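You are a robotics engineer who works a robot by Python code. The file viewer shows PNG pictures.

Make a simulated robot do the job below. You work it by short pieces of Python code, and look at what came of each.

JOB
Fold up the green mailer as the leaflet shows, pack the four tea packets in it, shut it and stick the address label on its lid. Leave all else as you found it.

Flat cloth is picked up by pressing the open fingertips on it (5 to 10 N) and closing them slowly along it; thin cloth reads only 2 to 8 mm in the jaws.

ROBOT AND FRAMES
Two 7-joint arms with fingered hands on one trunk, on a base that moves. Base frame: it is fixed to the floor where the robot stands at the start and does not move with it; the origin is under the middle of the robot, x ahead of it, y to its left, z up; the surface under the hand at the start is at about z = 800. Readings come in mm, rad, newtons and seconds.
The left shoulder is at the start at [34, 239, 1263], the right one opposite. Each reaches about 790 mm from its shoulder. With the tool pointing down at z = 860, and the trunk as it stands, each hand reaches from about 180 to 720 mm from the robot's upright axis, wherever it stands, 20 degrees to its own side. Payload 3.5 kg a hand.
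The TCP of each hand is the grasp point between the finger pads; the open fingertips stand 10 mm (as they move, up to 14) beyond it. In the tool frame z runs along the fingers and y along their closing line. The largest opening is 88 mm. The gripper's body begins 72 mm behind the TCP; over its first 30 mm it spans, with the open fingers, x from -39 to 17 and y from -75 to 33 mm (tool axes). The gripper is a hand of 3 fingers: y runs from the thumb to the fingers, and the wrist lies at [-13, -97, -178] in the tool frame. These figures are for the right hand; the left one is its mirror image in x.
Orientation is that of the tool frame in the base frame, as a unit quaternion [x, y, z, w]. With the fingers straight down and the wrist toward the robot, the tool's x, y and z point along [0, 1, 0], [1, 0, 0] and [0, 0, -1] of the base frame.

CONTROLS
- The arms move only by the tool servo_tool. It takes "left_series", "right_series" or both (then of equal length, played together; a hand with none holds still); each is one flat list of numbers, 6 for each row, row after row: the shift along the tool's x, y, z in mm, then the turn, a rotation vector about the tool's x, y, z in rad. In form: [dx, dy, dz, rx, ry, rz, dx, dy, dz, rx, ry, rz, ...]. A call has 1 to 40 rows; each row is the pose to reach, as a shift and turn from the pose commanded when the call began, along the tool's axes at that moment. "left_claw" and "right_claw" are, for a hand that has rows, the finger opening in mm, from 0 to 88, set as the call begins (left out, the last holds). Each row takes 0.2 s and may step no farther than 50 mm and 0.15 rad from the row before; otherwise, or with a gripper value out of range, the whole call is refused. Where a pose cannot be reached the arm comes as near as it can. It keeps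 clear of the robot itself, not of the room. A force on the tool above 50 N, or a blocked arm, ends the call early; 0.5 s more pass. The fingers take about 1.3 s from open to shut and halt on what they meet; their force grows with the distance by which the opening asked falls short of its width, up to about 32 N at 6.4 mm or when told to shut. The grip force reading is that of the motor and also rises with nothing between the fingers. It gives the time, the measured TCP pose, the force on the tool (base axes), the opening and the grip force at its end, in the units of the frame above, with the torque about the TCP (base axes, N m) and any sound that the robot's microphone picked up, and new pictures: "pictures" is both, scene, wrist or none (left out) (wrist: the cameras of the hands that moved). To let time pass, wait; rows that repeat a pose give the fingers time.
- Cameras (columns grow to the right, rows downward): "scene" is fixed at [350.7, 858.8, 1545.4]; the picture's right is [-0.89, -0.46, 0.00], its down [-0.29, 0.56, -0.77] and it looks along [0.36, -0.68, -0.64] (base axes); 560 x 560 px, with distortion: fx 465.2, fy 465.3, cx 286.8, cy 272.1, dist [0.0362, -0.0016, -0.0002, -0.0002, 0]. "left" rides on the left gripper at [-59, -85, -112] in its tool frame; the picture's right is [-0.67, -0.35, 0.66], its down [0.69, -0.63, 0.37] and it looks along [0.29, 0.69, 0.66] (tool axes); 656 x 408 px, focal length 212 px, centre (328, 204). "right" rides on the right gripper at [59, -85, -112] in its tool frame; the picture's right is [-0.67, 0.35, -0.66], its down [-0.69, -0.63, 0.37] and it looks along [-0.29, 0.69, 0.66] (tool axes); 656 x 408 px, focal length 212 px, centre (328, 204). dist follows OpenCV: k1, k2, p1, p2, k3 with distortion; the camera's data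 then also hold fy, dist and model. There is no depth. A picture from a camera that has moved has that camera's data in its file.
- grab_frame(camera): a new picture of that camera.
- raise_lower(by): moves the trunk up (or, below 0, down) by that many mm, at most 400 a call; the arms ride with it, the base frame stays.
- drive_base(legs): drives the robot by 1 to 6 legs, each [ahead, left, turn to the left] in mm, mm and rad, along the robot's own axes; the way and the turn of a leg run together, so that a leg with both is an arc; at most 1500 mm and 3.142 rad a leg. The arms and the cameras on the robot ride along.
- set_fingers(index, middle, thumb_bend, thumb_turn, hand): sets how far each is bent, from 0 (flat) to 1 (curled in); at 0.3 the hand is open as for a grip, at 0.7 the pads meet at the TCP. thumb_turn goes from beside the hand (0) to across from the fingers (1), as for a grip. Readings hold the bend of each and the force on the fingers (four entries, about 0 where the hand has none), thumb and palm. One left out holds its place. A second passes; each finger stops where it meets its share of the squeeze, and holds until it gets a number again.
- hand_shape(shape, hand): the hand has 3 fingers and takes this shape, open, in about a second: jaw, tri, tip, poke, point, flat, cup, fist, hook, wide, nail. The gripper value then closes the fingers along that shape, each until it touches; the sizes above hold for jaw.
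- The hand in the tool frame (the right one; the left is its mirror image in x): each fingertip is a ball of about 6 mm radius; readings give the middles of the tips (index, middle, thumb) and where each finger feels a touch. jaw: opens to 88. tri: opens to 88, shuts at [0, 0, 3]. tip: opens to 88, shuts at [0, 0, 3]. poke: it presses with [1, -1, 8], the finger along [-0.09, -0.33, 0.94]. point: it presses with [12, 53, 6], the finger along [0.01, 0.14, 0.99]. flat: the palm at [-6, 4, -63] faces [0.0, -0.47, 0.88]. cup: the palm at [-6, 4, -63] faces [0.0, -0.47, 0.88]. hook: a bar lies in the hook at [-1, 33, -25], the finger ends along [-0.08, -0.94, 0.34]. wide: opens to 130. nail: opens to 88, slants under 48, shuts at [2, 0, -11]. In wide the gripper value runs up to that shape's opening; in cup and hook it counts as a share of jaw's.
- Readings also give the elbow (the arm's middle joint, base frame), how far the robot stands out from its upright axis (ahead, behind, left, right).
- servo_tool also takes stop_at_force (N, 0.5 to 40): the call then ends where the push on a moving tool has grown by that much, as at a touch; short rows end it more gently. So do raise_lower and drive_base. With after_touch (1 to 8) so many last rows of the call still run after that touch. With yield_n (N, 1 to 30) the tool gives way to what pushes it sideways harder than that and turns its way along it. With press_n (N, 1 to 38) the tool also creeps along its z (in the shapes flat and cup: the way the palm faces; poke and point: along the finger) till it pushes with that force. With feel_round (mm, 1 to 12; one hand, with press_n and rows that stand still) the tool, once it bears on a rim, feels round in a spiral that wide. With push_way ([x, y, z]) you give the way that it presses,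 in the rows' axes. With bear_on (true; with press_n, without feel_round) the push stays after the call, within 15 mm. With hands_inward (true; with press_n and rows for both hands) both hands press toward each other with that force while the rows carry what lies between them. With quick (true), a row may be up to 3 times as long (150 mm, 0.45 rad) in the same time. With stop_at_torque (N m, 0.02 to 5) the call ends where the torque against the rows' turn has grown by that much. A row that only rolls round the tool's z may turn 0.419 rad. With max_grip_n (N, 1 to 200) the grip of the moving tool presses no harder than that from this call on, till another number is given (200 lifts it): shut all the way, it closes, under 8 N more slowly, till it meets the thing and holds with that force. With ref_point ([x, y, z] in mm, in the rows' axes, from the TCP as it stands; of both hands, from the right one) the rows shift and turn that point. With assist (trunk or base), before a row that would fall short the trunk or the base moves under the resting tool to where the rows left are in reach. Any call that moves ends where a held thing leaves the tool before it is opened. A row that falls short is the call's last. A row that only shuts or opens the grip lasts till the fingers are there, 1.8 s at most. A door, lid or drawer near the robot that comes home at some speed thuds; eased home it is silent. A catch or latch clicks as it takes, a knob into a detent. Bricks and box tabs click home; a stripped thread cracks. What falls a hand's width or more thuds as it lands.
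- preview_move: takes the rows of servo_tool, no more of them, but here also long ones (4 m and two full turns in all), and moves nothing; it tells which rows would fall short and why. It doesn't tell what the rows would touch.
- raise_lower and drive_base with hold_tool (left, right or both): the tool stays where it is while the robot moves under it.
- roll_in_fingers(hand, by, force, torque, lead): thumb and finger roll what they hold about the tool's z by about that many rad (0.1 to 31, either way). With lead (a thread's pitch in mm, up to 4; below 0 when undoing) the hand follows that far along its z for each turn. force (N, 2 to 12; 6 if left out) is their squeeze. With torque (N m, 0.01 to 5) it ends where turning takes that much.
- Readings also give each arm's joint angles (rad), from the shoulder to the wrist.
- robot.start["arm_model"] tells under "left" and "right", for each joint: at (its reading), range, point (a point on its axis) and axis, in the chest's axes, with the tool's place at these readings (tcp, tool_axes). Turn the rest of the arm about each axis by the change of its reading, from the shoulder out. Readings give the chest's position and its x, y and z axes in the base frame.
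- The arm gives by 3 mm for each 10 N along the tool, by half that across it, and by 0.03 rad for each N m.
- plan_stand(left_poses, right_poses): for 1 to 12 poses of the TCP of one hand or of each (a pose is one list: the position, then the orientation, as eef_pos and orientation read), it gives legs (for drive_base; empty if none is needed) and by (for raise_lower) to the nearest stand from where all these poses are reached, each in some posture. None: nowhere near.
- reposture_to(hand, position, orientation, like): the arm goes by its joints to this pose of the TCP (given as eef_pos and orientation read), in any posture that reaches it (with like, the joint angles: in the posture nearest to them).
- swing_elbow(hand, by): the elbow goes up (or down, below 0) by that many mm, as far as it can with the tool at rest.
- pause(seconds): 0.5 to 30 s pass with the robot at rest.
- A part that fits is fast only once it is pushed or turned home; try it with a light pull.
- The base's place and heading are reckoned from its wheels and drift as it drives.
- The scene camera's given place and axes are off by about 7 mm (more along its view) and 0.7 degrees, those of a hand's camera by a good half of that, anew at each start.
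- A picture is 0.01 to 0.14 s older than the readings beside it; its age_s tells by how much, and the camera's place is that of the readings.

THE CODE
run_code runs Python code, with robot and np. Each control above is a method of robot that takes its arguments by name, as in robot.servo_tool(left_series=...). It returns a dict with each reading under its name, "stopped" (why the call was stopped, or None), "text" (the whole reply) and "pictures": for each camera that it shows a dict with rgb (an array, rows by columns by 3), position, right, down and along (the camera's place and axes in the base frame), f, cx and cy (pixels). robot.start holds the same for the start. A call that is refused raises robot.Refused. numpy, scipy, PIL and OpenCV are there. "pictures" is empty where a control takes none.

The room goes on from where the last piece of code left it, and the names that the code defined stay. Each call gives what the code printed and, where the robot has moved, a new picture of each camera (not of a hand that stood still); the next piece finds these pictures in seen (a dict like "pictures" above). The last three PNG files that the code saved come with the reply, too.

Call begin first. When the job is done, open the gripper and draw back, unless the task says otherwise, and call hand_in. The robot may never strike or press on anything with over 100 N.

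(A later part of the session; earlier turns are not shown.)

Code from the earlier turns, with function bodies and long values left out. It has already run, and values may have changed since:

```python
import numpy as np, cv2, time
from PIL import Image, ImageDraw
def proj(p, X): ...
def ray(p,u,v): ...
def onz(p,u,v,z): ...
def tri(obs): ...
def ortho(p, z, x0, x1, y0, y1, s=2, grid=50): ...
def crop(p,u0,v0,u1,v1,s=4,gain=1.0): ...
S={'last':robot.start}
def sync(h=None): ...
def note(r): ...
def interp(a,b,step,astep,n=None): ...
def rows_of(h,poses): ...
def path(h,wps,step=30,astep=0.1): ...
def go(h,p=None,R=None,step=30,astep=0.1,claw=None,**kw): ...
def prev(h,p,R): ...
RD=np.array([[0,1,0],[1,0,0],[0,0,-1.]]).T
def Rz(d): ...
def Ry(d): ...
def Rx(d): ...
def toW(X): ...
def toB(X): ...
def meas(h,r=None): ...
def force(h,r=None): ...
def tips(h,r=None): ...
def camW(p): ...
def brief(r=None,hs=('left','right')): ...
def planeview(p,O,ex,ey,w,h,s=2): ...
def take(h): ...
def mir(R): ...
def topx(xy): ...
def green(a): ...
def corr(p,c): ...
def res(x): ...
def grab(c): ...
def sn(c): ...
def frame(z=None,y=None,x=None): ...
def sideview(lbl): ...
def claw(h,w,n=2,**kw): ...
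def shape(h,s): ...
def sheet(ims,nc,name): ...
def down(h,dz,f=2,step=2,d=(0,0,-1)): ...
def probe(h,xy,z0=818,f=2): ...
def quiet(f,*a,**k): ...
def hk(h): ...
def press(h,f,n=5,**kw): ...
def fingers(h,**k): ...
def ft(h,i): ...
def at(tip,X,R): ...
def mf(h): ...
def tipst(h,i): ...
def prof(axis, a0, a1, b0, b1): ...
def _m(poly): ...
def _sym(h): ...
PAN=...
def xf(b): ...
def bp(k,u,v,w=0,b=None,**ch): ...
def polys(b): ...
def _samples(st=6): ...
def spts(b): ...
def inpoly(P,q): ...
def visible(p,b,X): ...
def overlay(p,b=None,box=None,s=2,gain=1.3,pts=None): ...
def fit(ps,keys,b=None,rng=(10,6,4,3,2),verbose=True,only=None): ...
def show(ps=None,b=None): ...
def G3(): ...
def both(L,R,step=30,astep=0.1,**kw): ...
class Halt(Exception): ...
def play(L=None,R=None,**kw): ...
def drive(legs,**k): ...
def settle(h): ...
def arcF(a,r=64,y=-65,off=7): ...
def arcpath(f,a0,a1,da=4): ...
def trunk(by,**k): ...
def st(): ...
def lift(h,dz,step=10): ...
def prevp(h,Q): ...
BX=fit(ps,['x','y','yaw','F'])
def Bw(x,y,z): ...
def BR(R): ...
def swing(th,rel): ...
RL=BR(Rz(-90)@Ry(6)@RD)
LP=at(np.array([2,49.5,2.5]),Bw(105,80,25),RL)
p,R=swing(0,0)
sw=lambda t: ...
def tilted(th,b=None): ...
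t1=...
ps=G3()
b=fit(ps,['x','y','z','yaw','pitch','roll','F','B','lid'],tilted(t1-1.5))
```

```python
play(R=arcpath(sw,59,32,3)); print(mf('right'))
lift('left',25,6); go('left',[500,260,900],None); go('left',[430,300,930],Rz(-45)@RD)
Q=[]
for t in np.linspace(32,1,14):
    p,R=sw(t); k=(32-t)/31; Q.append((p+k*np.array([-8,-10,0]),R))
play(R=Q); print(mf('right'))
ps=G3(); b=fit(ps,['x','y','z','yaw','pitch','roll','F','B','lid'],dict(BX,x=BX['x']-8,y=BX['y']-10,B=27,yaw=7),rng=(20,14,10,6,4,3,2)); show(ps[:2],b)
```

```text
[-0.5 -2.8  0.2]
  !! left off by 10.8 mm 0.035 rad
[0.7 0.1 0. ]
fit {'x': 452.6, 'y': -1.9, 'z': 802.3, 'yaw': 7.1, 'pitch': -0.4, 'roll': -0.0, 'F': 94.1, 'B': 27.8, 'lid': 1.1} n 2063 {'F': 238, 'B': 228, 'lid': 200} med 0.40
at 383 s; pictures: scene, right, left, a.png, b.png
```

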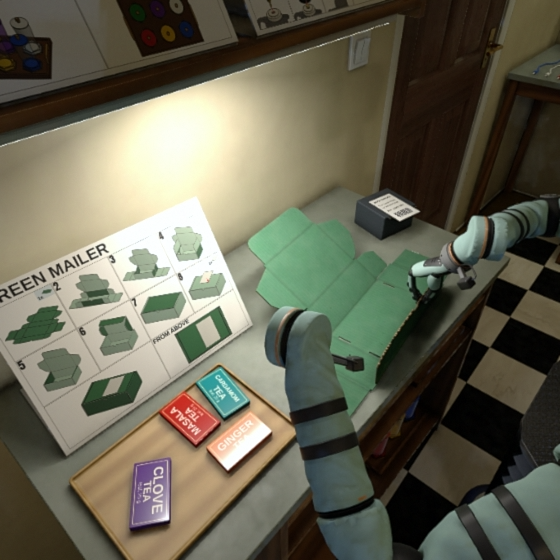

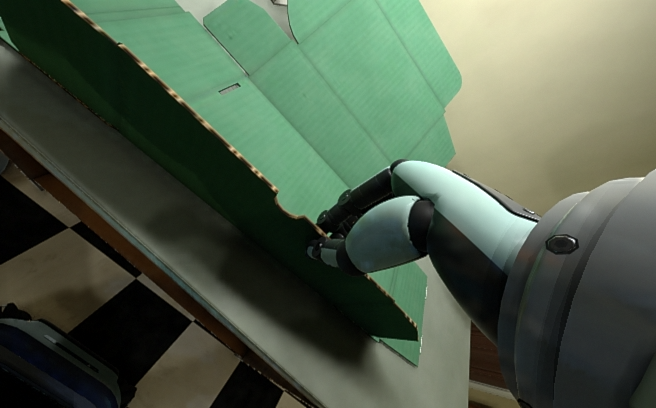

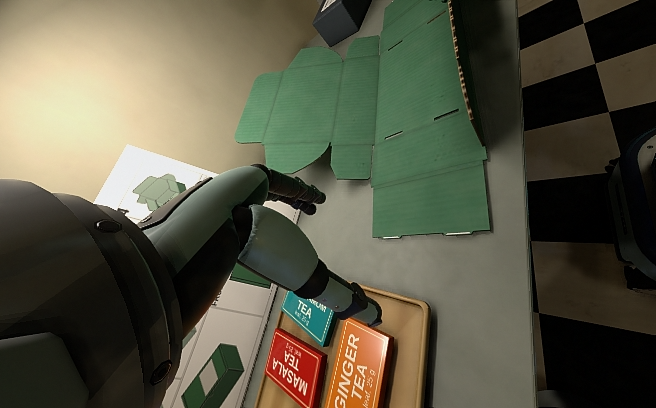

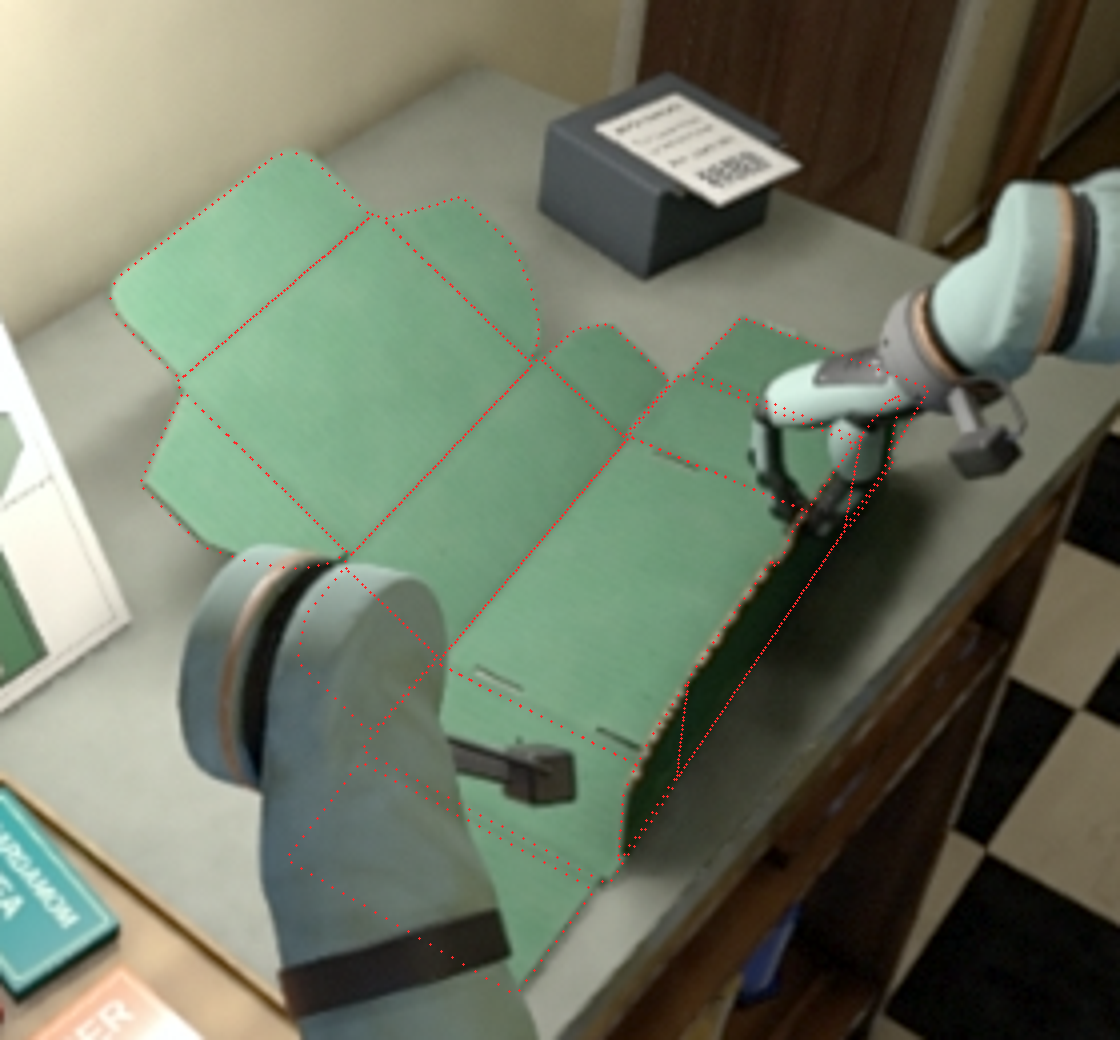

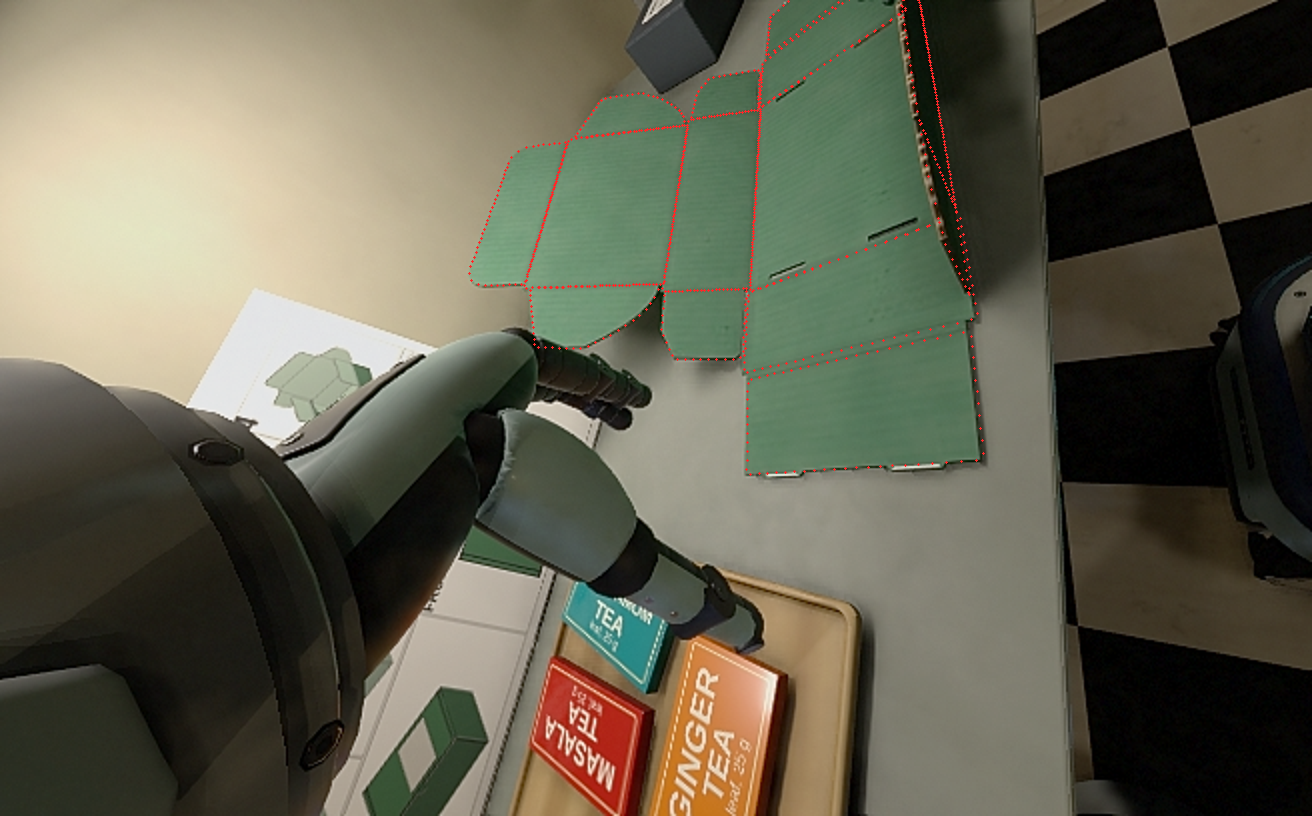

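```python
lib5=r'''
def _cap(a,b,r0,r1=None,st=7):
    a=np.array(a,float); b=np.array(b,float); n=max(2,int(np.linalg.norm(b-a)/st)+1); r1=r0 if r1 is None else r1
    return [(*(a+(b-a)*t),r0+(r1-r0)*t) for t in np.linspace(0,1,n)]
def _finger(m,t,L1,L2):
    # two-link arch from knuckle m to tip t, bulging to the back of the hand
    m=np.array(m,float); t=np.array(t,float); d=t-m; D=np.linalg.norm(d); u=d/D
    if D>=L1+L2: k=m+u*L1*D/(L1+L2); return k,(k+t)/2
    a=(L1*L1-L2*L2+D*D)/(2*D); hh=np.sqrt(max(L1*L1-a*a,0)); nn=np.array([0,u[2],-u[1]]); nn/=np.linalg.norm(nn)
    k=m+u*a+nn*hh; e=t-k; e/=np.linalg.norm(e); return k,k+(t-k)*0.6+np.array([0,e[2],-e[1]])*min(hh*0.3,7)
def handmodel(h,T=None):
    T=np.array(T if T is not None else S['last'][h+'_fingertips'],float).copy()
    if h=='left': T[:,0]*=-1
    P={}
    for nm,m,t,L1,L2 in(('index',(7,25,-68),T[0],40,35),('middle',(-9,27,-70),T[1],43,38)):
        k,k2=_finger(m,t,L1,L2); P[nm]=_cap(m,k,7)+_cap(k,k2,6.5)+_cap(k2,t,6)[:-1]; P[nm+'tip']=[(*t,6)]
    tb=np.array([5,-22,-82.]); t=T[2]
    if t[0]>25: mc=tb+np.array([22,28,12.]); ip=(mc+t)/2+np.array([6,3,-3.])
    elif t[0]>12: mc=np.array([18,-10,-53.]); ip=np.array([24,14,-31.])
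    elif t[2]<-25: mc=np.array([2,-35,-43.]); ip=np.array([4,-14,-22.])
    elif t[2]<-8 and t[1]>-40: mc=np.array([0,-36,-46.]); ip=t+np.array([0,-20,-9.])
    else:
        mc=np.array([0,np.interp(t[1],[-65,-50,-26,-2],[-42,-35,-36,-19]),-44]); ip=np.array([0,np.interp(t[1],[-65,-50,-26,-2],[-57,-47,-35,-10]),t[2]-17])
    P['thenar']=_cap(tb,mc,15,11); P['thumb']=_cap(mc,ip,8,7.5)+_cap(ip,t,7,6)[:-1]; P['thumbtip']=[(*t,6)]
    w=np.array([-13,-97,-178.]); ax=np.array([0.06,0.742,0.668]); e1=np.array([1,0,0.]); e1-=ax*(e1@ax); e2=np.cross(ax,e1)
    P['palm']=_cap(w+ax*90+e1*10,w+ax*158+e1*6,15,11)+_cap(w+ax*90-e1*10,w+ax*158-e1*6,15,11)
    P['ring']=[(*(w+ax*s+(e1*np.cos(a)+e2*np.sin(a))*28),12) for s in(50,70) for a in np.arange(0,6.28,0.4)]
    P['wrist']=_cap(w,w+ax*30,42,38,15)
    c=np.array([59,-85,-112.]); al=np.array([-0.29,0.69,0.66])
    P['cam']=[(*(c-al*12),22)]+_cap(c-al*15,w+ax*55,8)
    out={k:np.array(v) for k,v in P.items()}
    if h=='left':
        for v in out.values(): v[:,0]*=-1
    return out
def d_poly(P,q):
    P=np.array(P,float); ins=inpoly(P,q[:,:2]); d=np.full(len(q),1e9)
    for a,b in zip(P,np.roll(P,-1,0)):
        e=b-a; t=np.clip((q[:,:2]-a)@e/(e@e),0,1); d=np.minimum(d,np.linalg.norm(q[:,:2]-a-t[:,None]*e,axis=1))
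    d[ins]=0; return np.sqrt(d*d+q[:,2]**2)-1
def d_box(X,c,hs,yaw=0):
    q=np.abs((X-c)@Rz(yaw))-hs; return np.linalg.norm(np.maximum(q,0),axis=1)+np.minimum(q.max(1),0)
ENV={'table':lambda X:d_box(X,np.array([610,350,400.]),np.array([276,760,400.])) ,
 'tray':lambda X:d_box(X,np.array([525,500,812.]),np.array([122,178,14.])),
 'disp':lambda X:d_box(X,np.array([655,-315,835.]),np.array([72,58,36.]),-13),
 'leaf':lambda X:np.maximum(np.maximum(((np.array([650,0,800.])-X)@np.array([0.86,0,-0.51])),200-X[:,1]),X[:,2]-1075),
 'shelf':lambda X:d_box(X,np.array([780,350,1500.]),np.array([130,800,200.]))}
def clear(h,pose,b=None,T=None,thr=8,skip=()):
    HM=handmodel(h,T); p,R=pose; Tt=xf(b or BX); out=[]
    for part,v in HM.items():
        X=p+v[:,:3]@R.T
        for k in PAN:
            if k in('pL','pR'): continue
            d=(d_poly(PAN[k][3],(X-Tt[k][1])@Tt[k][0])-v[:,3]).min()
            if d<thr: out.append((d,part,k))
        for k,f in ENV.items():
            d=(f(X)-v[:,3]).min()
            if d<thr: out.append((d,part,k))
    return ' '.join('%s/%s:%.0f'%(a,c,d) for d,a,c in sorted(out) if a not in skip and c not in skip)
def hh_clear(pl,pr,Tl=None,Tr=None):
    A=handmodel('left',Tl); B=handmodel('right',Tr); best=(1e9,)
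    for a,u in A.items():
        for c,v in B.items():
            d=(np.linalg.norm((pl[0]+u[:,:3]@pl[1].T)[:,None]-(pr[0]+v[:,:3]@pr[1].T)[None],axis=-1)-u[:,3,None]-v[None,:,3]).min()
            best=min(best,(round(float(d)),a,c))
    return best
def drawhand(p,hs,box=None,s=2,b=None):
    im=overlay(p,b,box,s); d=ImageDraw.Draw(im); box=box or (0,0)
    for h in hs:
        pp,R=meas(h)
        for v in handmodel(h).values():
            X=pp+v[:,:3]@R.T; uv=(proj(p,X)-box[:2]+.5)*s; rr=v[:,3]*p['f']/((X-p['position'])@p['along'])*s
            for (u,w),r in zip(uv,rr):
                if np.isfinite(u) and r>0: d.ellipse([u-r,w-r,u+r,w+r],outline=(255,255,0))
    return im
'''
open('lib5.py','w').write(lib5); exec(lib5)
BX=dict(b,z=801.5,pitch=0,roll=0)
claw('right',40); lift('right',70)
shape('left','flat'); fingers('left',index=0.2,middle=0.2,thumb_turn=0.0,thumb_bend=0.3)
claw('right',0); 
for i in range(2): fingers('right',thumb_bend=0.8,thumb_turn=0.25)
print(S['last']['right_fingertips'],S['last']['left_fingertips'])
ps=G3(); BX=fit(ps,['x','y','z','pitch','yaw','F','B','lid'])
drawhand(ps[0],['left','right'],(230,160,540,420),4).save('a.png')
```

```text
[[6.2, 0.2, 2.7], [-8.4, -2.4, 1.3], [0.3, -3.3, 0.8]] [[-6.0, 60.9, -3.1], [8.8, 64.3, 0.4], [-91.3, -24.1, -67.1]]
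fit {'x': 452.2, 'y': -1.7, 'z': 802.3, 'pitch': -0.2, 'yaw': 7.2, 'F': 92.9, 'B': 28.6, 'lid': 0.8} n 2095 {'F': 249, 'B': 193, 'lid': 202} med 0.42
at 395 s; pictures: scene, right, left, a.png
```

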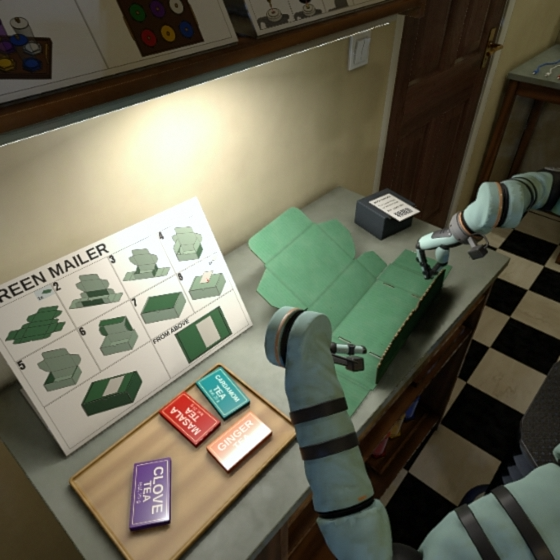

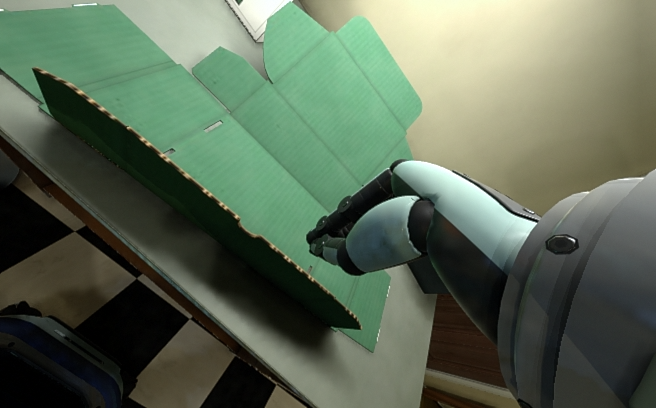

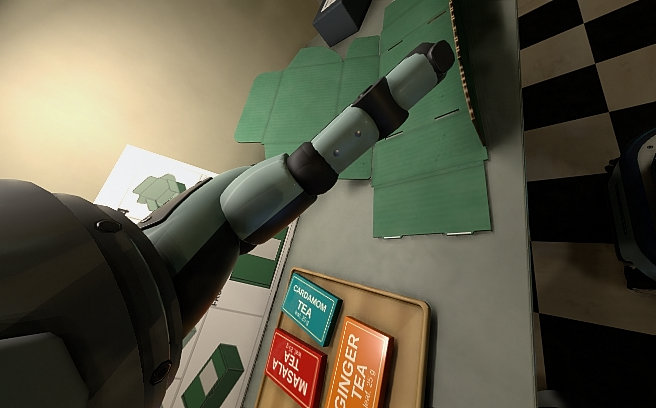

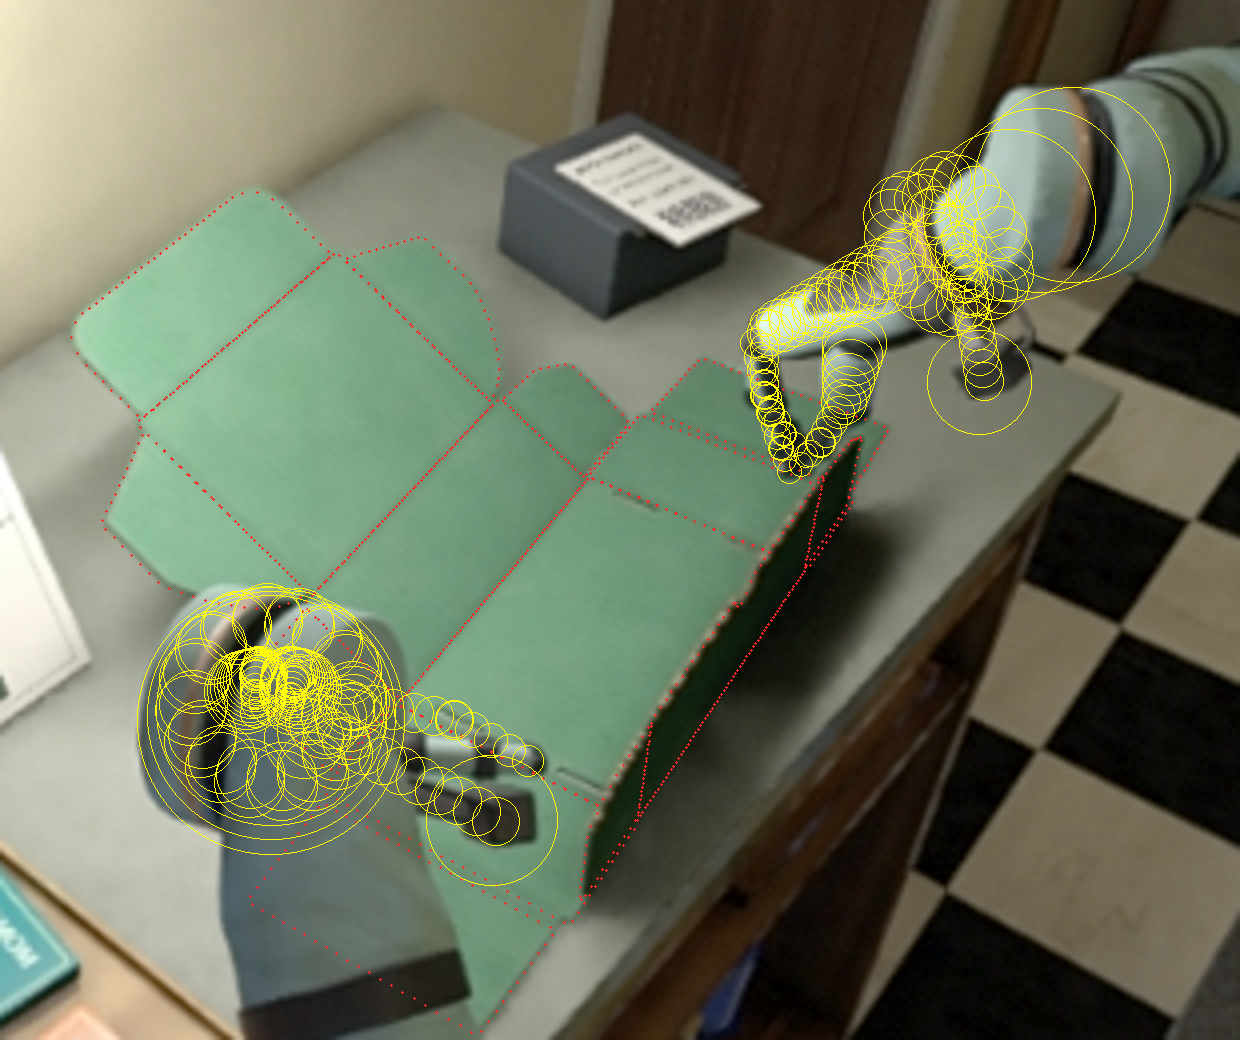

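```python
shape('left','flat'); shape('left','flat'); print(S['last']['left_fingertips'],S['last']['left_bend'])
fingers('left',index=0.2,middle=0.2); print(S['last']['left_fingertips'],S['last']['left_bend'])
claw('right',50)
for i in range(2): fingers('right',thumb_bend=0.9,thumb_turn=0.2); print(S['last']['right_fingertips'],S['last']['right_bend'])
fingers('right',index=0.62,middle=0.62); print(S['last']['right_fingertips'],S['last']['right_bend'])
```

```text
[[-9.2, 77.3, -16.7], [9.1, 89.5, -16.3], [-34.4, 47.7, -38.9]] [0.01, 0.0, 0.32, 0.0]
[[-7.2, 61.3, -2.9], [8.4, 64.1, 0.2], [-34.7, 46.5, -38.7]] [0.19, 0.2, 0.33, 0.07]
[[5.0, 31.1, 4.2], [-9.4, 30.9, 3.0], [16.7, 16.1, -13.4]] [0.47, 0.47, 0.85, 0.91]
[[5.0, 31.1, 4.2], [-9.4, 30.9, 3.0], [45.6, 23.8, -30.8]] [0.47, 0.47, 0.96, 0.27]
[[5.0, 15.2, 2.4], [-9.5, 16.2, 3.1], [45.4, 28.2, -35.4]] [0.62, 0.61, 0.93, 0.26]
at 403 s; pictures: scene, right, left
```

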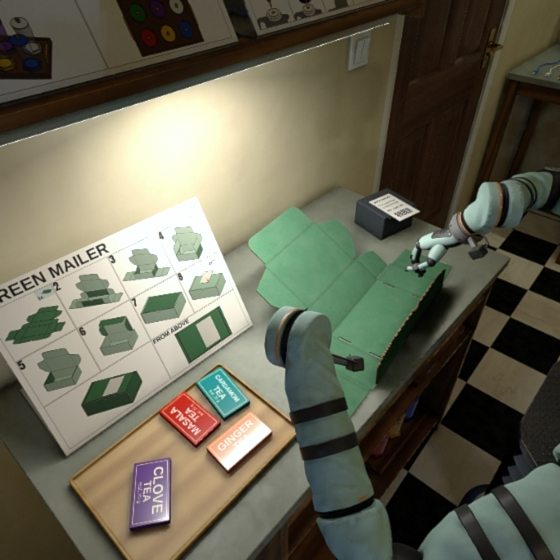

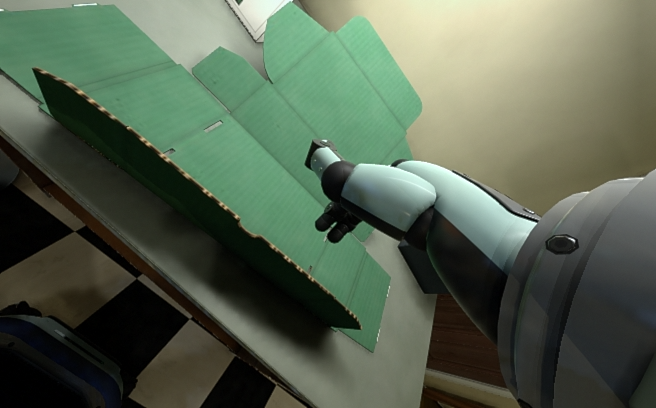

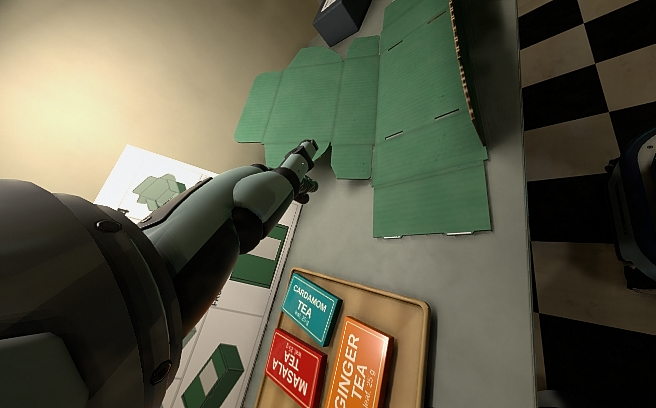

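```python
BX=dict(BX,z=801.5,pitch=0,roll=0)
RT=np.array([-2.2,15.7,2.8])
for xb,pit in [(-15,10),(-22,10),(-22,15),(-28,10)]:
    P=at(RT,Bw(xb,15,8.5),BR(Ry(-pit)@RD)); print(xb,pit,clear('right',P,dict(BX,B=126,lid=0),thr=15,skip=('floor','table')))
AX=np.array([0,0.742,0.668]); PN=np.array([0,-0.668,0.742])
def handR(axis,palm):
    a=np.array(axis,float); a/=np.linalg.norm(a); p=np.array(palm,float); p-=a*(p@a); p/=np.linalg.norm(p)
    return np.stack([np.cross(a,p),a,p],1)@np.stack([np.cross(AX,PN),AX,PN],1).T
LT=np.array([0.6,62.7,-1.3])
def pushB(a,r,phi=22,roll=None,yb=90,off=8):
    roll=np.clip(90-a,-20,50) if roll is None else roll
    R=BR(handR([0,-np.cos(np.radians(phi)),-np.sin(np.radians(phi))],[-np.cos(np.radians(roll)),0,np.sin(np.radians(roll))]))
    return at(LT,bp('B',69.2+r,yb,-off,B=a),R)
rB=lambda a:np.interp(a,[28,45,70],[110,95,60])
for a in [20,28,40,55,70,90,110,126]:
    P=pushB(a,rB(a)); print(a,P[0],clear('left',P,dict(BX,B=max(a,28.6),lid=0),thr=10))
Q=[pushB(20,110,yb=200)]+[pushB(a,rB(a)) for a in range(20,127,6)]
print(prevp('left',Q))
```

```text
-15 10 thenar/F:-5 middle/lid:14 palm/lid:15
-22 10 thenar/F:-5 thumb/F:13 palm/F:13
-22 15 thenar/F:-9 thumb/F:6 palm/F:7
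-28 10 thenar/F:-6 thumb/F:7 palm/F:10
20 [582.9 136.2 878.5] thenar/dL:-8 thumb/dL:-5 palm/dL:9
28 [577.7 135.5 893. ] thumb/dL:-8 palm/dL:-5 index/dL:-2 thumbtip/dL:-1 indextip/lid:0 thenar/dL:1 index/lid:2 middletip/lid:4 middle/dL:5 indextip/dL:7 middle/lid:7 middletip/dL:9
40 [558.3 133.  906.2] thumb/dL:-7 thenar/dL:-7 palm/dL:0 indextip/lid:1 middletip/lid:1 index/lid:2 index/dL:2 middle/lid:5 middle/dL:6 thumbtip/dL:7 indextip/dL:7 middletip/dL:7
55 [522.6 131.6 902.5] thenar/dL:-10 thumb/dL:-7 indextip/lid:1 middletip/B:1 middletip/lid:1 index/lid:3 index/dL:4 middle/lid:5 middle/B:5 middle/dL:6 middletip/dL:7 indextip/dL:7 palm/dL:8 thumbtip/dL:10
70 [492.6 131.4 885.5] thenar/dL:-0 indextip/B:1 middletip/B:1 indextip/lid:2 thumb/dL:3 index/B:4 index/lid:4 middle/B:5 index/dL:6 index/eBL:8 indextip/dL:10
90 [469.6 133.7 879.2] middletip/B:1 indextip/B:1 indextip/lid:3 index/B:5 index/lid:5 middle/B:6 index/dL:8 thenar/dL:9 indextip/dL:10
110 [450.2 136.4 865.5] middletip/B:1 indextip/B:2 indextip/lid:3 index/B:6 index/lid:6 middle/B:6 index/dL:9 indextip/dL:10
126 [434.5 134.4 859.7] middletip/B:-2 indextip/B:4 middle/B:4 indextip/lid:5 index/B:8 index/lid:9
left hand would fall short: row 1, 2, 3, 4 (row 1: the arm is stretched; short by 51.0 mm and 0.646 rad; another posture of the arm reaches the last pose; with assist the robot looks for a place from which the rows are in reach)
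at 403 s; pictures: scene
```

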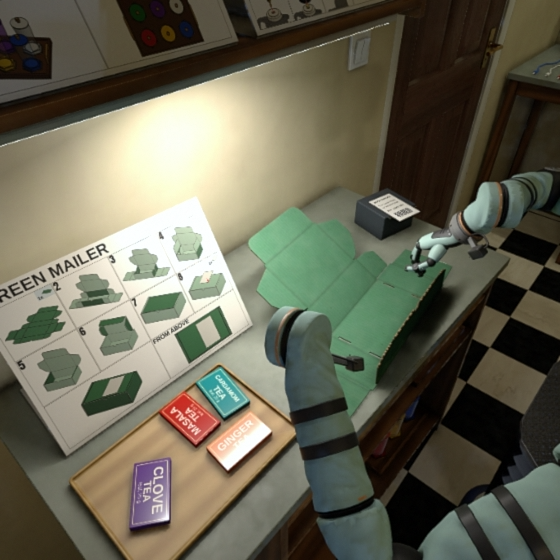

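```python
lift('right',30)
drive([[65,0,0]],hold_tool='both'); st(); brief()
ps=G3(); BX=fit(ps[1:],['x','y','yaw','F','B','lid'])
Q=[pushB(20,100,yb=190)]+[pushB(a,rB(a)) for a in range(20,127,6)]
print(prevp('left',Q))
for roll in (50,30,10):
  for phi in (22,35):
    P=pushB(22,105,phi,roll); print(roll,phi,prevp('left',[P])[:110],'|',clear('left',P,BX,thr=3))
```

```text
base [-3.8 -1.7  0. ] 0.23120998805934967 None
chest [  26.6    2.  1104.6] up [19.5  0.1 98.1] travel [-184.0, 271.0] elbows [154.1 503.  971.1] [ 364.1 -345.9 1101.2]
t 406.4 stop=None
  left p=[433.2 302.3 929.5] F=[ 0.3 -0.   0.1] w=32.1 g=0.1 ff=[0.1 0.  0.  0.1 0.1 0. ]
  right p=[392.2 -47.7 967.1] F=[-0.8  0.1  0.3] w=42.2 g=0.0 ff=[0.  0.  0.2 0.1 0.  0. ]
fit {'x': 453.1, 'y': -1.4, 'yaw': 7.1, 'F': 92.8, 'B': 30.3, 'lid': -0.7} n 1533 {'F': 156, 'B': 156, 'lid': 155} med 0.44
every row is in reach
50 22 every row is in reach | thenar/dL:-9 thumb/dL:-6
50 35 every row is in reach | palm/dL:-9 thumb/dL:-7 index/dL:-2 thenar/dL:3
30 22 every row is in reach | thumb/dL:-8 thenar/dL:-4 thumbtip/dL:1 palm/dL:3
30 35 every row is in reach | palm/dL:-12 index/dL:-7 thumbtip/dL:-5 thumb/dL:-5 thumbtip/lid:-2 middle/dL:3
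10 22 every row is in reach | palm/dL:-3 thumbtip/dL:-3 thumb/dL:-0 index/dL:1
10 35 every row is in reach | palm/dL:-10 index/dL:-7 middle/dL:-0 thumbtip/dL:1 thumbtip/lid:1
at 406 s; pictures: scene, right
```

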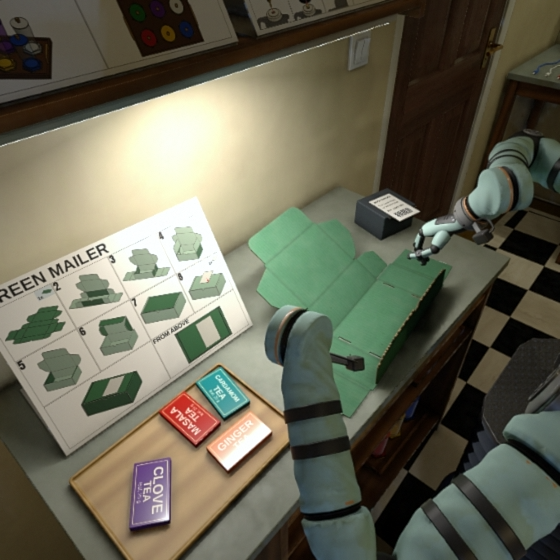

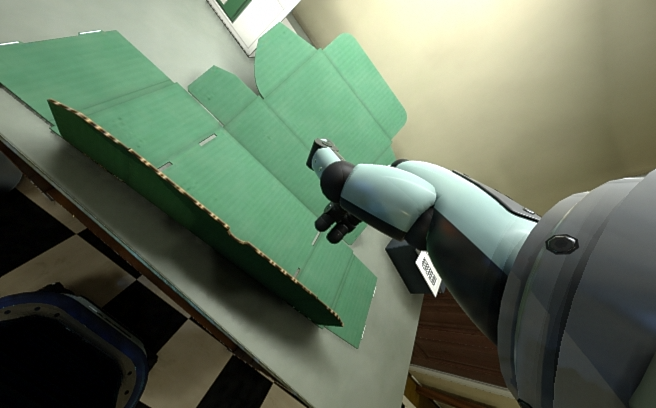

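```python
P=at(RT,Bw(-14,15,8.5),BR(Ry(-6)@RD))
go('right',P[0]+[0,0,110],P[1]); settle('right'); go('right',P[0]+[0,0,9],P[1],step=15); quiet(down,'right',16,2,1); press('right',24,8); brief(hs=['right']); print(tips('right'),S['last']['right_fingertips'])
def pB(a,r,yb): return pushB(a,r,np.interp(a,[22,70],[17,22]),np.clip(90-a,-20,25),yb)
WP=[(20,105,200),(20,105,160),(22,108,135),(35,108,115),(45,105,92),(58,85,90),(70,60,90),(90,60,90),(110,60,90),(126,60,90)]
for a,r,yb in WP: print(a,r,yb,clear('left',pB(a,r,yb),dict(BX,B=max(a,29.5),lid=0),thr=6))
P=pB(*WP[0]); print(prevp('left',[(P[0]+[-60,30,90],P[1]),P]+[pB(*w) for w in WP]))
go('left',P[0]+[-60,30,90],P[1]); settle('left'); st()
```

```text
t 414.6 stop=None
  right p=[422.6  13.2 810.7] F=[-3.5  0.4 21.9] w=42.5 g=11.0 ff=[15.1  7.3  0.   0.1  0.   0. ]
[[437.2  18.1 810.7]
 [439.2   5.  810.6]
 [440.6  61.3 848.9]] [[3.1, 15.0, 1.8], [-10.2, 15.3, 1.9], [45.6, 28.3, -34.9]]
20 105 200 ring/tray:-3 palm/tray:2
20 105 160 ring/tray:-3
22 108 135 thumbtip/dL:-1 thumb/dL:-0 ring/tray:2
35 108 115 indextip/dL:-3 thumbtip/dL:-3 index/dL:-2 thumb/dL:-1 middletip/dL:5
45 105 92 thumb/dL:-7 thumbtip/dL:-4 thenar/dL:-2 indextip/lid:-2 palm/dL:-1 index/lid:0 index/dL:1 middletip/lid:4 indextip/dL:4
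58 85 90 thenar/dL:-11 thumb/dL:-8 indextip/lid:-0 middletip/lid:2 index/lid:2 middletip/B:3 index/dL:4 middle/lid:6
70 60 90 thenar/dL:-0 indextip/B:1 middletip/B:1 indextip/lid:2 thumb/dL:3 index/B:4 index/lid:4 middle/B:5
90 60 90 middletip/B:1 indextip/B:1 indextip/lid:3 index/B:5 index/lid:5 middle/B:6
110 60 90 middletip/B:1 indextip/B:2 indextip/lid:3 index/B:6
126 60 90 middletip/B:-2 indextip/B:4 middle/B:4 indextip/lid:5
every row is in reach
chest [  25.1    3.5 1103.6] up [19.4  0.1 98.1] travel [-184.0, 271.0] elbows [252.7 418.3 927. ] [ 343.  -302.5  967.6]
at 420 s; pictures: scene, right, left
```

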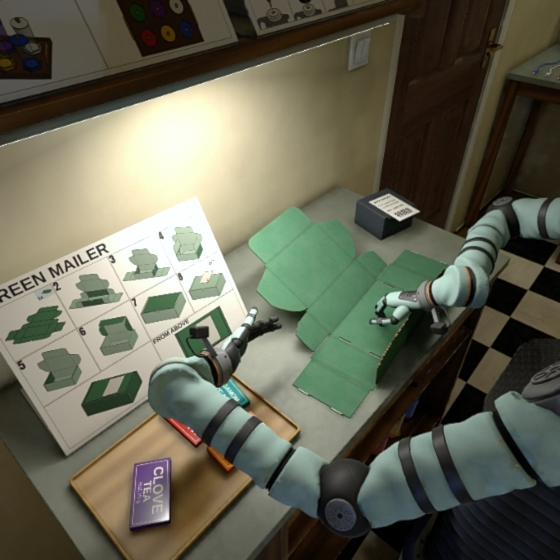

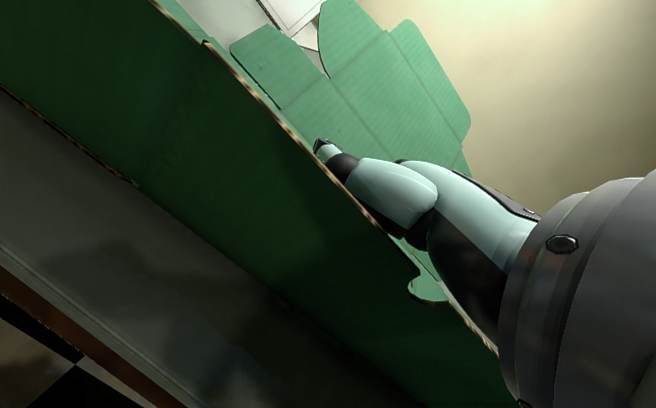

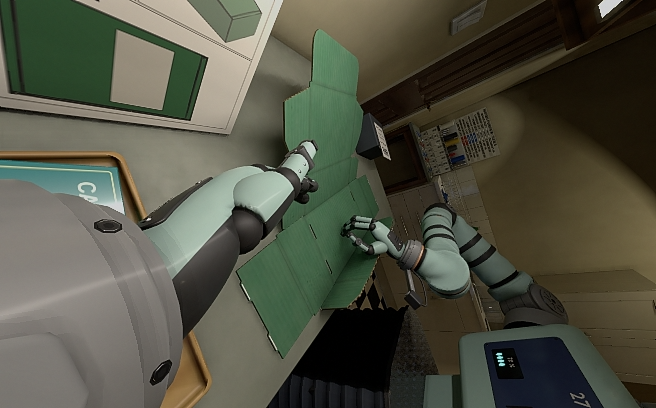

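```python
note(robot.swing_elbow(hand='left',by=50)); st(); sync('left')
def pB(a,r,yb): return pushB(a,r,np.interp(a,[22,70],[25,22]),np.clip(90-a,-20,25),yb)
WP=[(21,112,200),(21,112,170),(22,112,145),(36,110,120),(46,105,92),(58,85,90),(70,60,90),(90,60,90),(110,60,90),(126,60,90)]
for a,r,yb in WP[:5]: print(a,r,yb,clear('left',pB(a,r,yb),dict(BX,B=max(a,29.5),lid=0),thr=18,skip=('lid','B')))
go('left',*pB(*WP[0]),step=12); st(); print(mf('left'))
for w in WP[1:5]:
    go('left',*pB(*w),step=6); print(w,mf('left'),S['last']['left_finger forces'],toW(S['last']['left_elbow']))
ps=G3(); b=fit(ps,['x','y','yaw','B','lid','dL'],dict(BX,B=46),rng=(16,10,6,4,3,2)); show(ps,b)
```

```text
chest [  25.     3.6 1103.6] up [19.4  0.1 98.1] travel [-184.0, 271.0] elbows [252.7 418.3 927. ] [ 343.  -302.5  967.6]
21 112 200 
21 112 170 indextip/dL:16
22 112 145 thumbtip/dL:-3 thumb/dL:2 indextip/dL:11 index/dL:11
36 110 120 index/dL:-4 indextip/dL:-3 thumbtip/dL:-1 thumb/dL:1 middletip/dL:5 middle/dL:7 palm/dL:18
46 105 92 thumb/dL:-7 thumbtip/dL:-4 palm/dL:-4 index/dL:-0 thenar/dL:1 indextip/dL:5 middletip/dL:7 middle/dL:7
chest [  25.5    3.4 1103.5] up [19.5  0.1 98.1] travel [-184.0, 271.0] elbows [314.  361.2 961.8] [ 343.2 -300.8  968.3]
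[ 0.  -0.4 -0.2]
(21, 112, 170) [ 0.1  0.3 -0.2] [0.0, 0.0, 0.1, 0.0, 0.0, 0.0] [318.4 351.8 952.9]
(22, 112, 145) [-0.2  0.2 -0.4] [0.1, 0.1, 0.1, 0.0, 0.0, 0.0] [316.  345.5 944.3]
(36, 110, 120) [0.4 0.3 0.1] [0.0, 0.0, 0.0, 0.0, 0.7, 0.0] [302.5 340.5 925.2]
(46, 105, 92) [ 0.5  0.3 -1. ] [0.0, 0.1, 0.1, 0.0, 1.0, 0.0] [293.6 330.6 911.8]
fit {'x': 451.7, 'y': -2.9, 'yaw': 7.2, 'B': 48.5, 'lid': 2.2, 'dL': 12.8} n 1957 {'B': 252, 'lid': 233, 'dL': 95} med 0.44
at 433 s; pictures: scene, left, a.png, b.png, c.png
```

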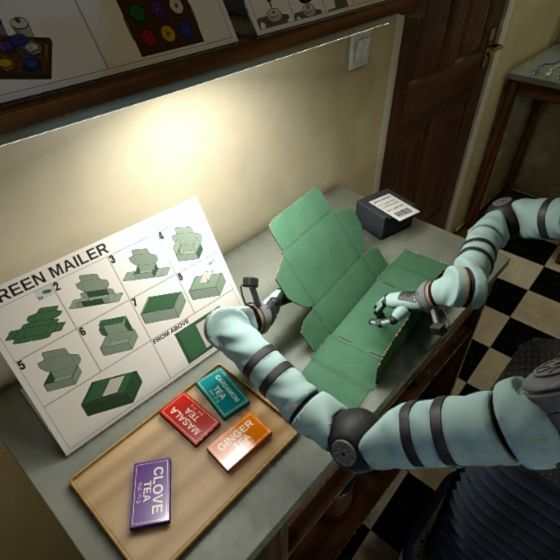

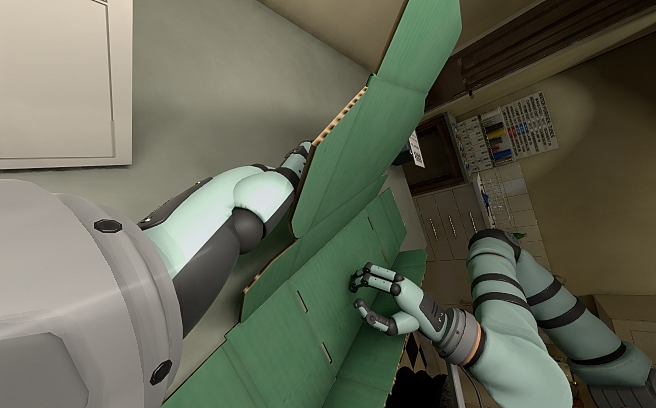

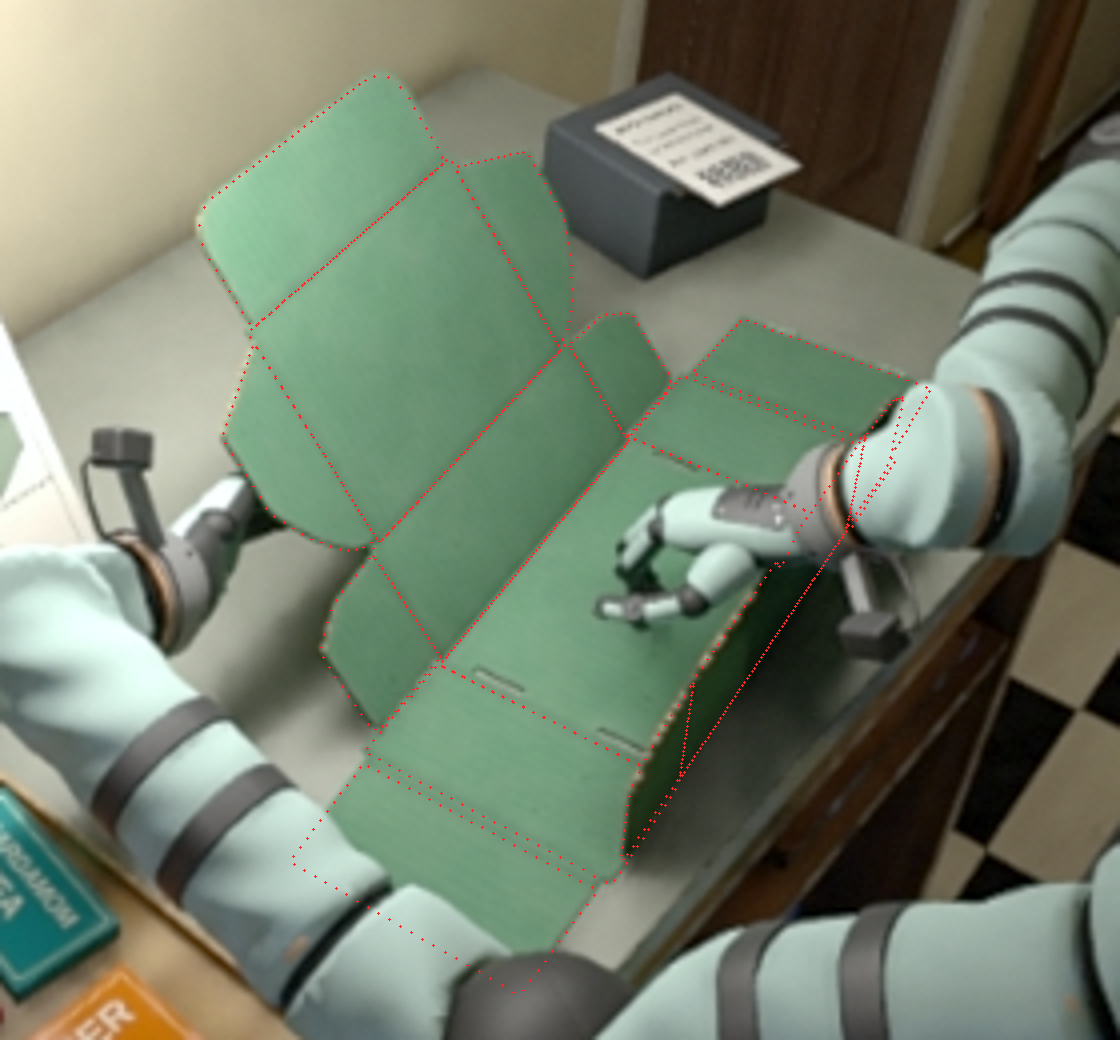

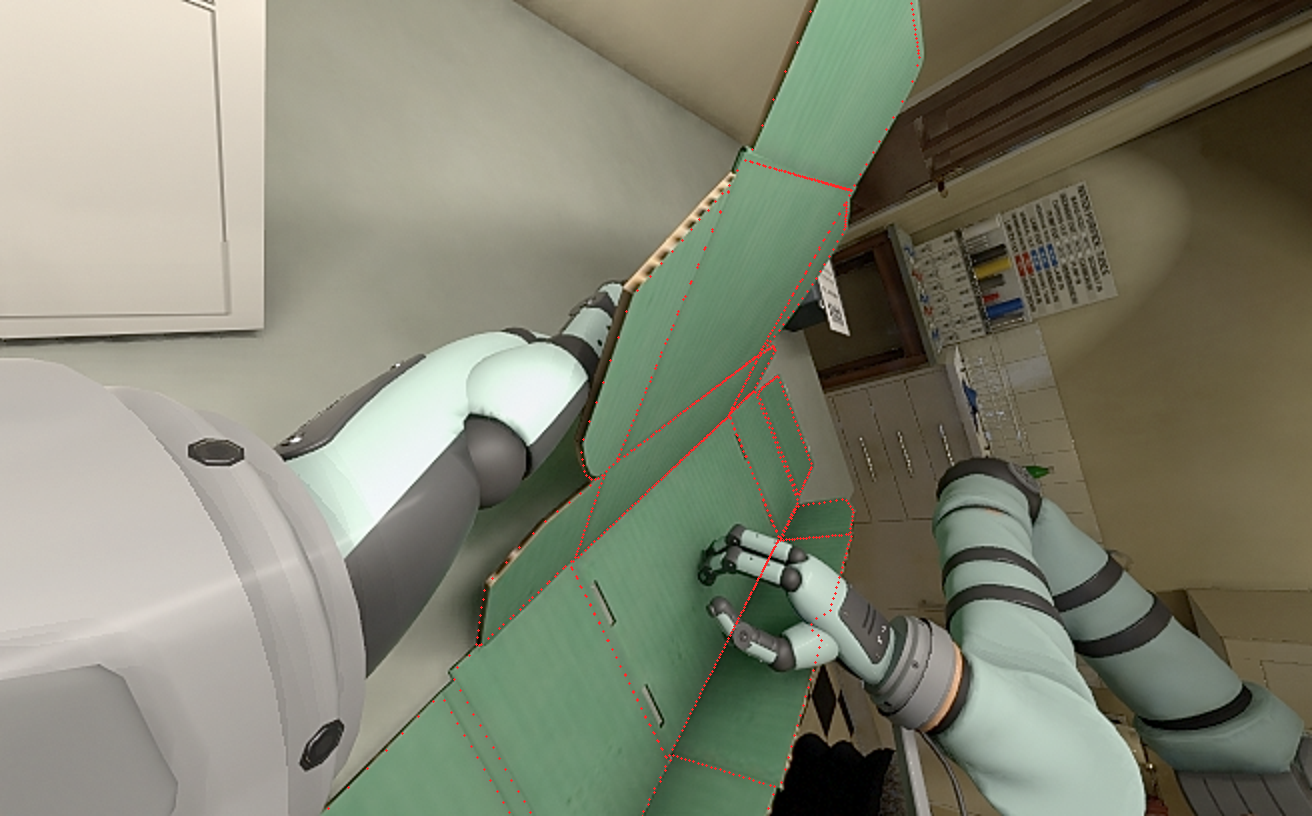

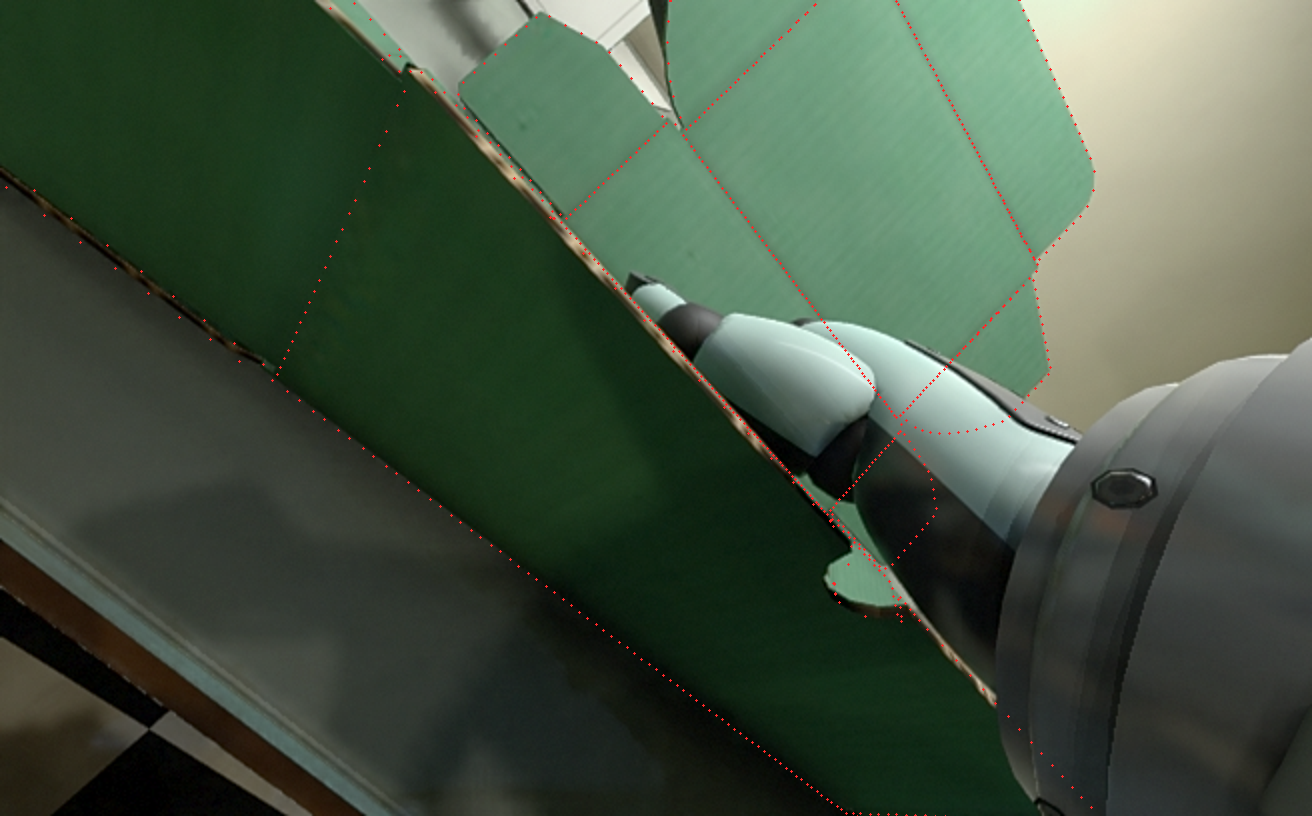

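```python
for w in [(58,85,90),(70,62,90),(80,60,90),(90,60,90),(100,60,90),(110,60,90)]:
    go('left',*pB(*w),step=5); f=mf('left'); e=toW(S['last']['left_elbow']); print(w,f,S['last']['left_finger forces'],e,force('right'))
    if e[2]<870 or np.linalg.norm(f)>9: break
ps=G3(); b=fit(ps,['x','y','yaw','B','lid','dL','F'],dict(BX,B=w[0]-2),rng=(16,10,6,4,3,2)); show(ps,b); print(S['last']['left_fingertips'])
```

```text
(58, 85, 90) [ 1.3  0.4 -0.5] [0.0, 0.0, 0.0, 0.0, 1.3, 0.0] [269.1 342.6 890.5] [ 5.4  1.2 22.5]
(70, 62, 90) [ 2.9  0.9 -0. ] [2.4, 0.0, 0.0, 0.1, 0.8, 0.0] [247.2 337.1 870.5] [ 4.7  2.3 23.1]
(80, 60, 90) [3.6 0.7 0. ] [0.6, 2.5, 0.0, 0.0, 1.1, 0.0] [240.4 339.8 867. ] [ 4.6  1.8 23.5]
fit {'x': 452.4, 'y': -3.7, 'yaw': 7.8, 'B': 84.4, 'lid': -15.2, 'dL': -1.5, 'F': 92.2} n 1614 {'B': 158, 'lid': 185, 'dL': 62, 'F': 183} med 0.44
[[-5.7, 62.9, -4.7], [10.5, 64.5, 1.3], [-33.8, 48.3, -38.8]]
at 439 s; pictures: scene, left, a.png, b.png, c.png
```

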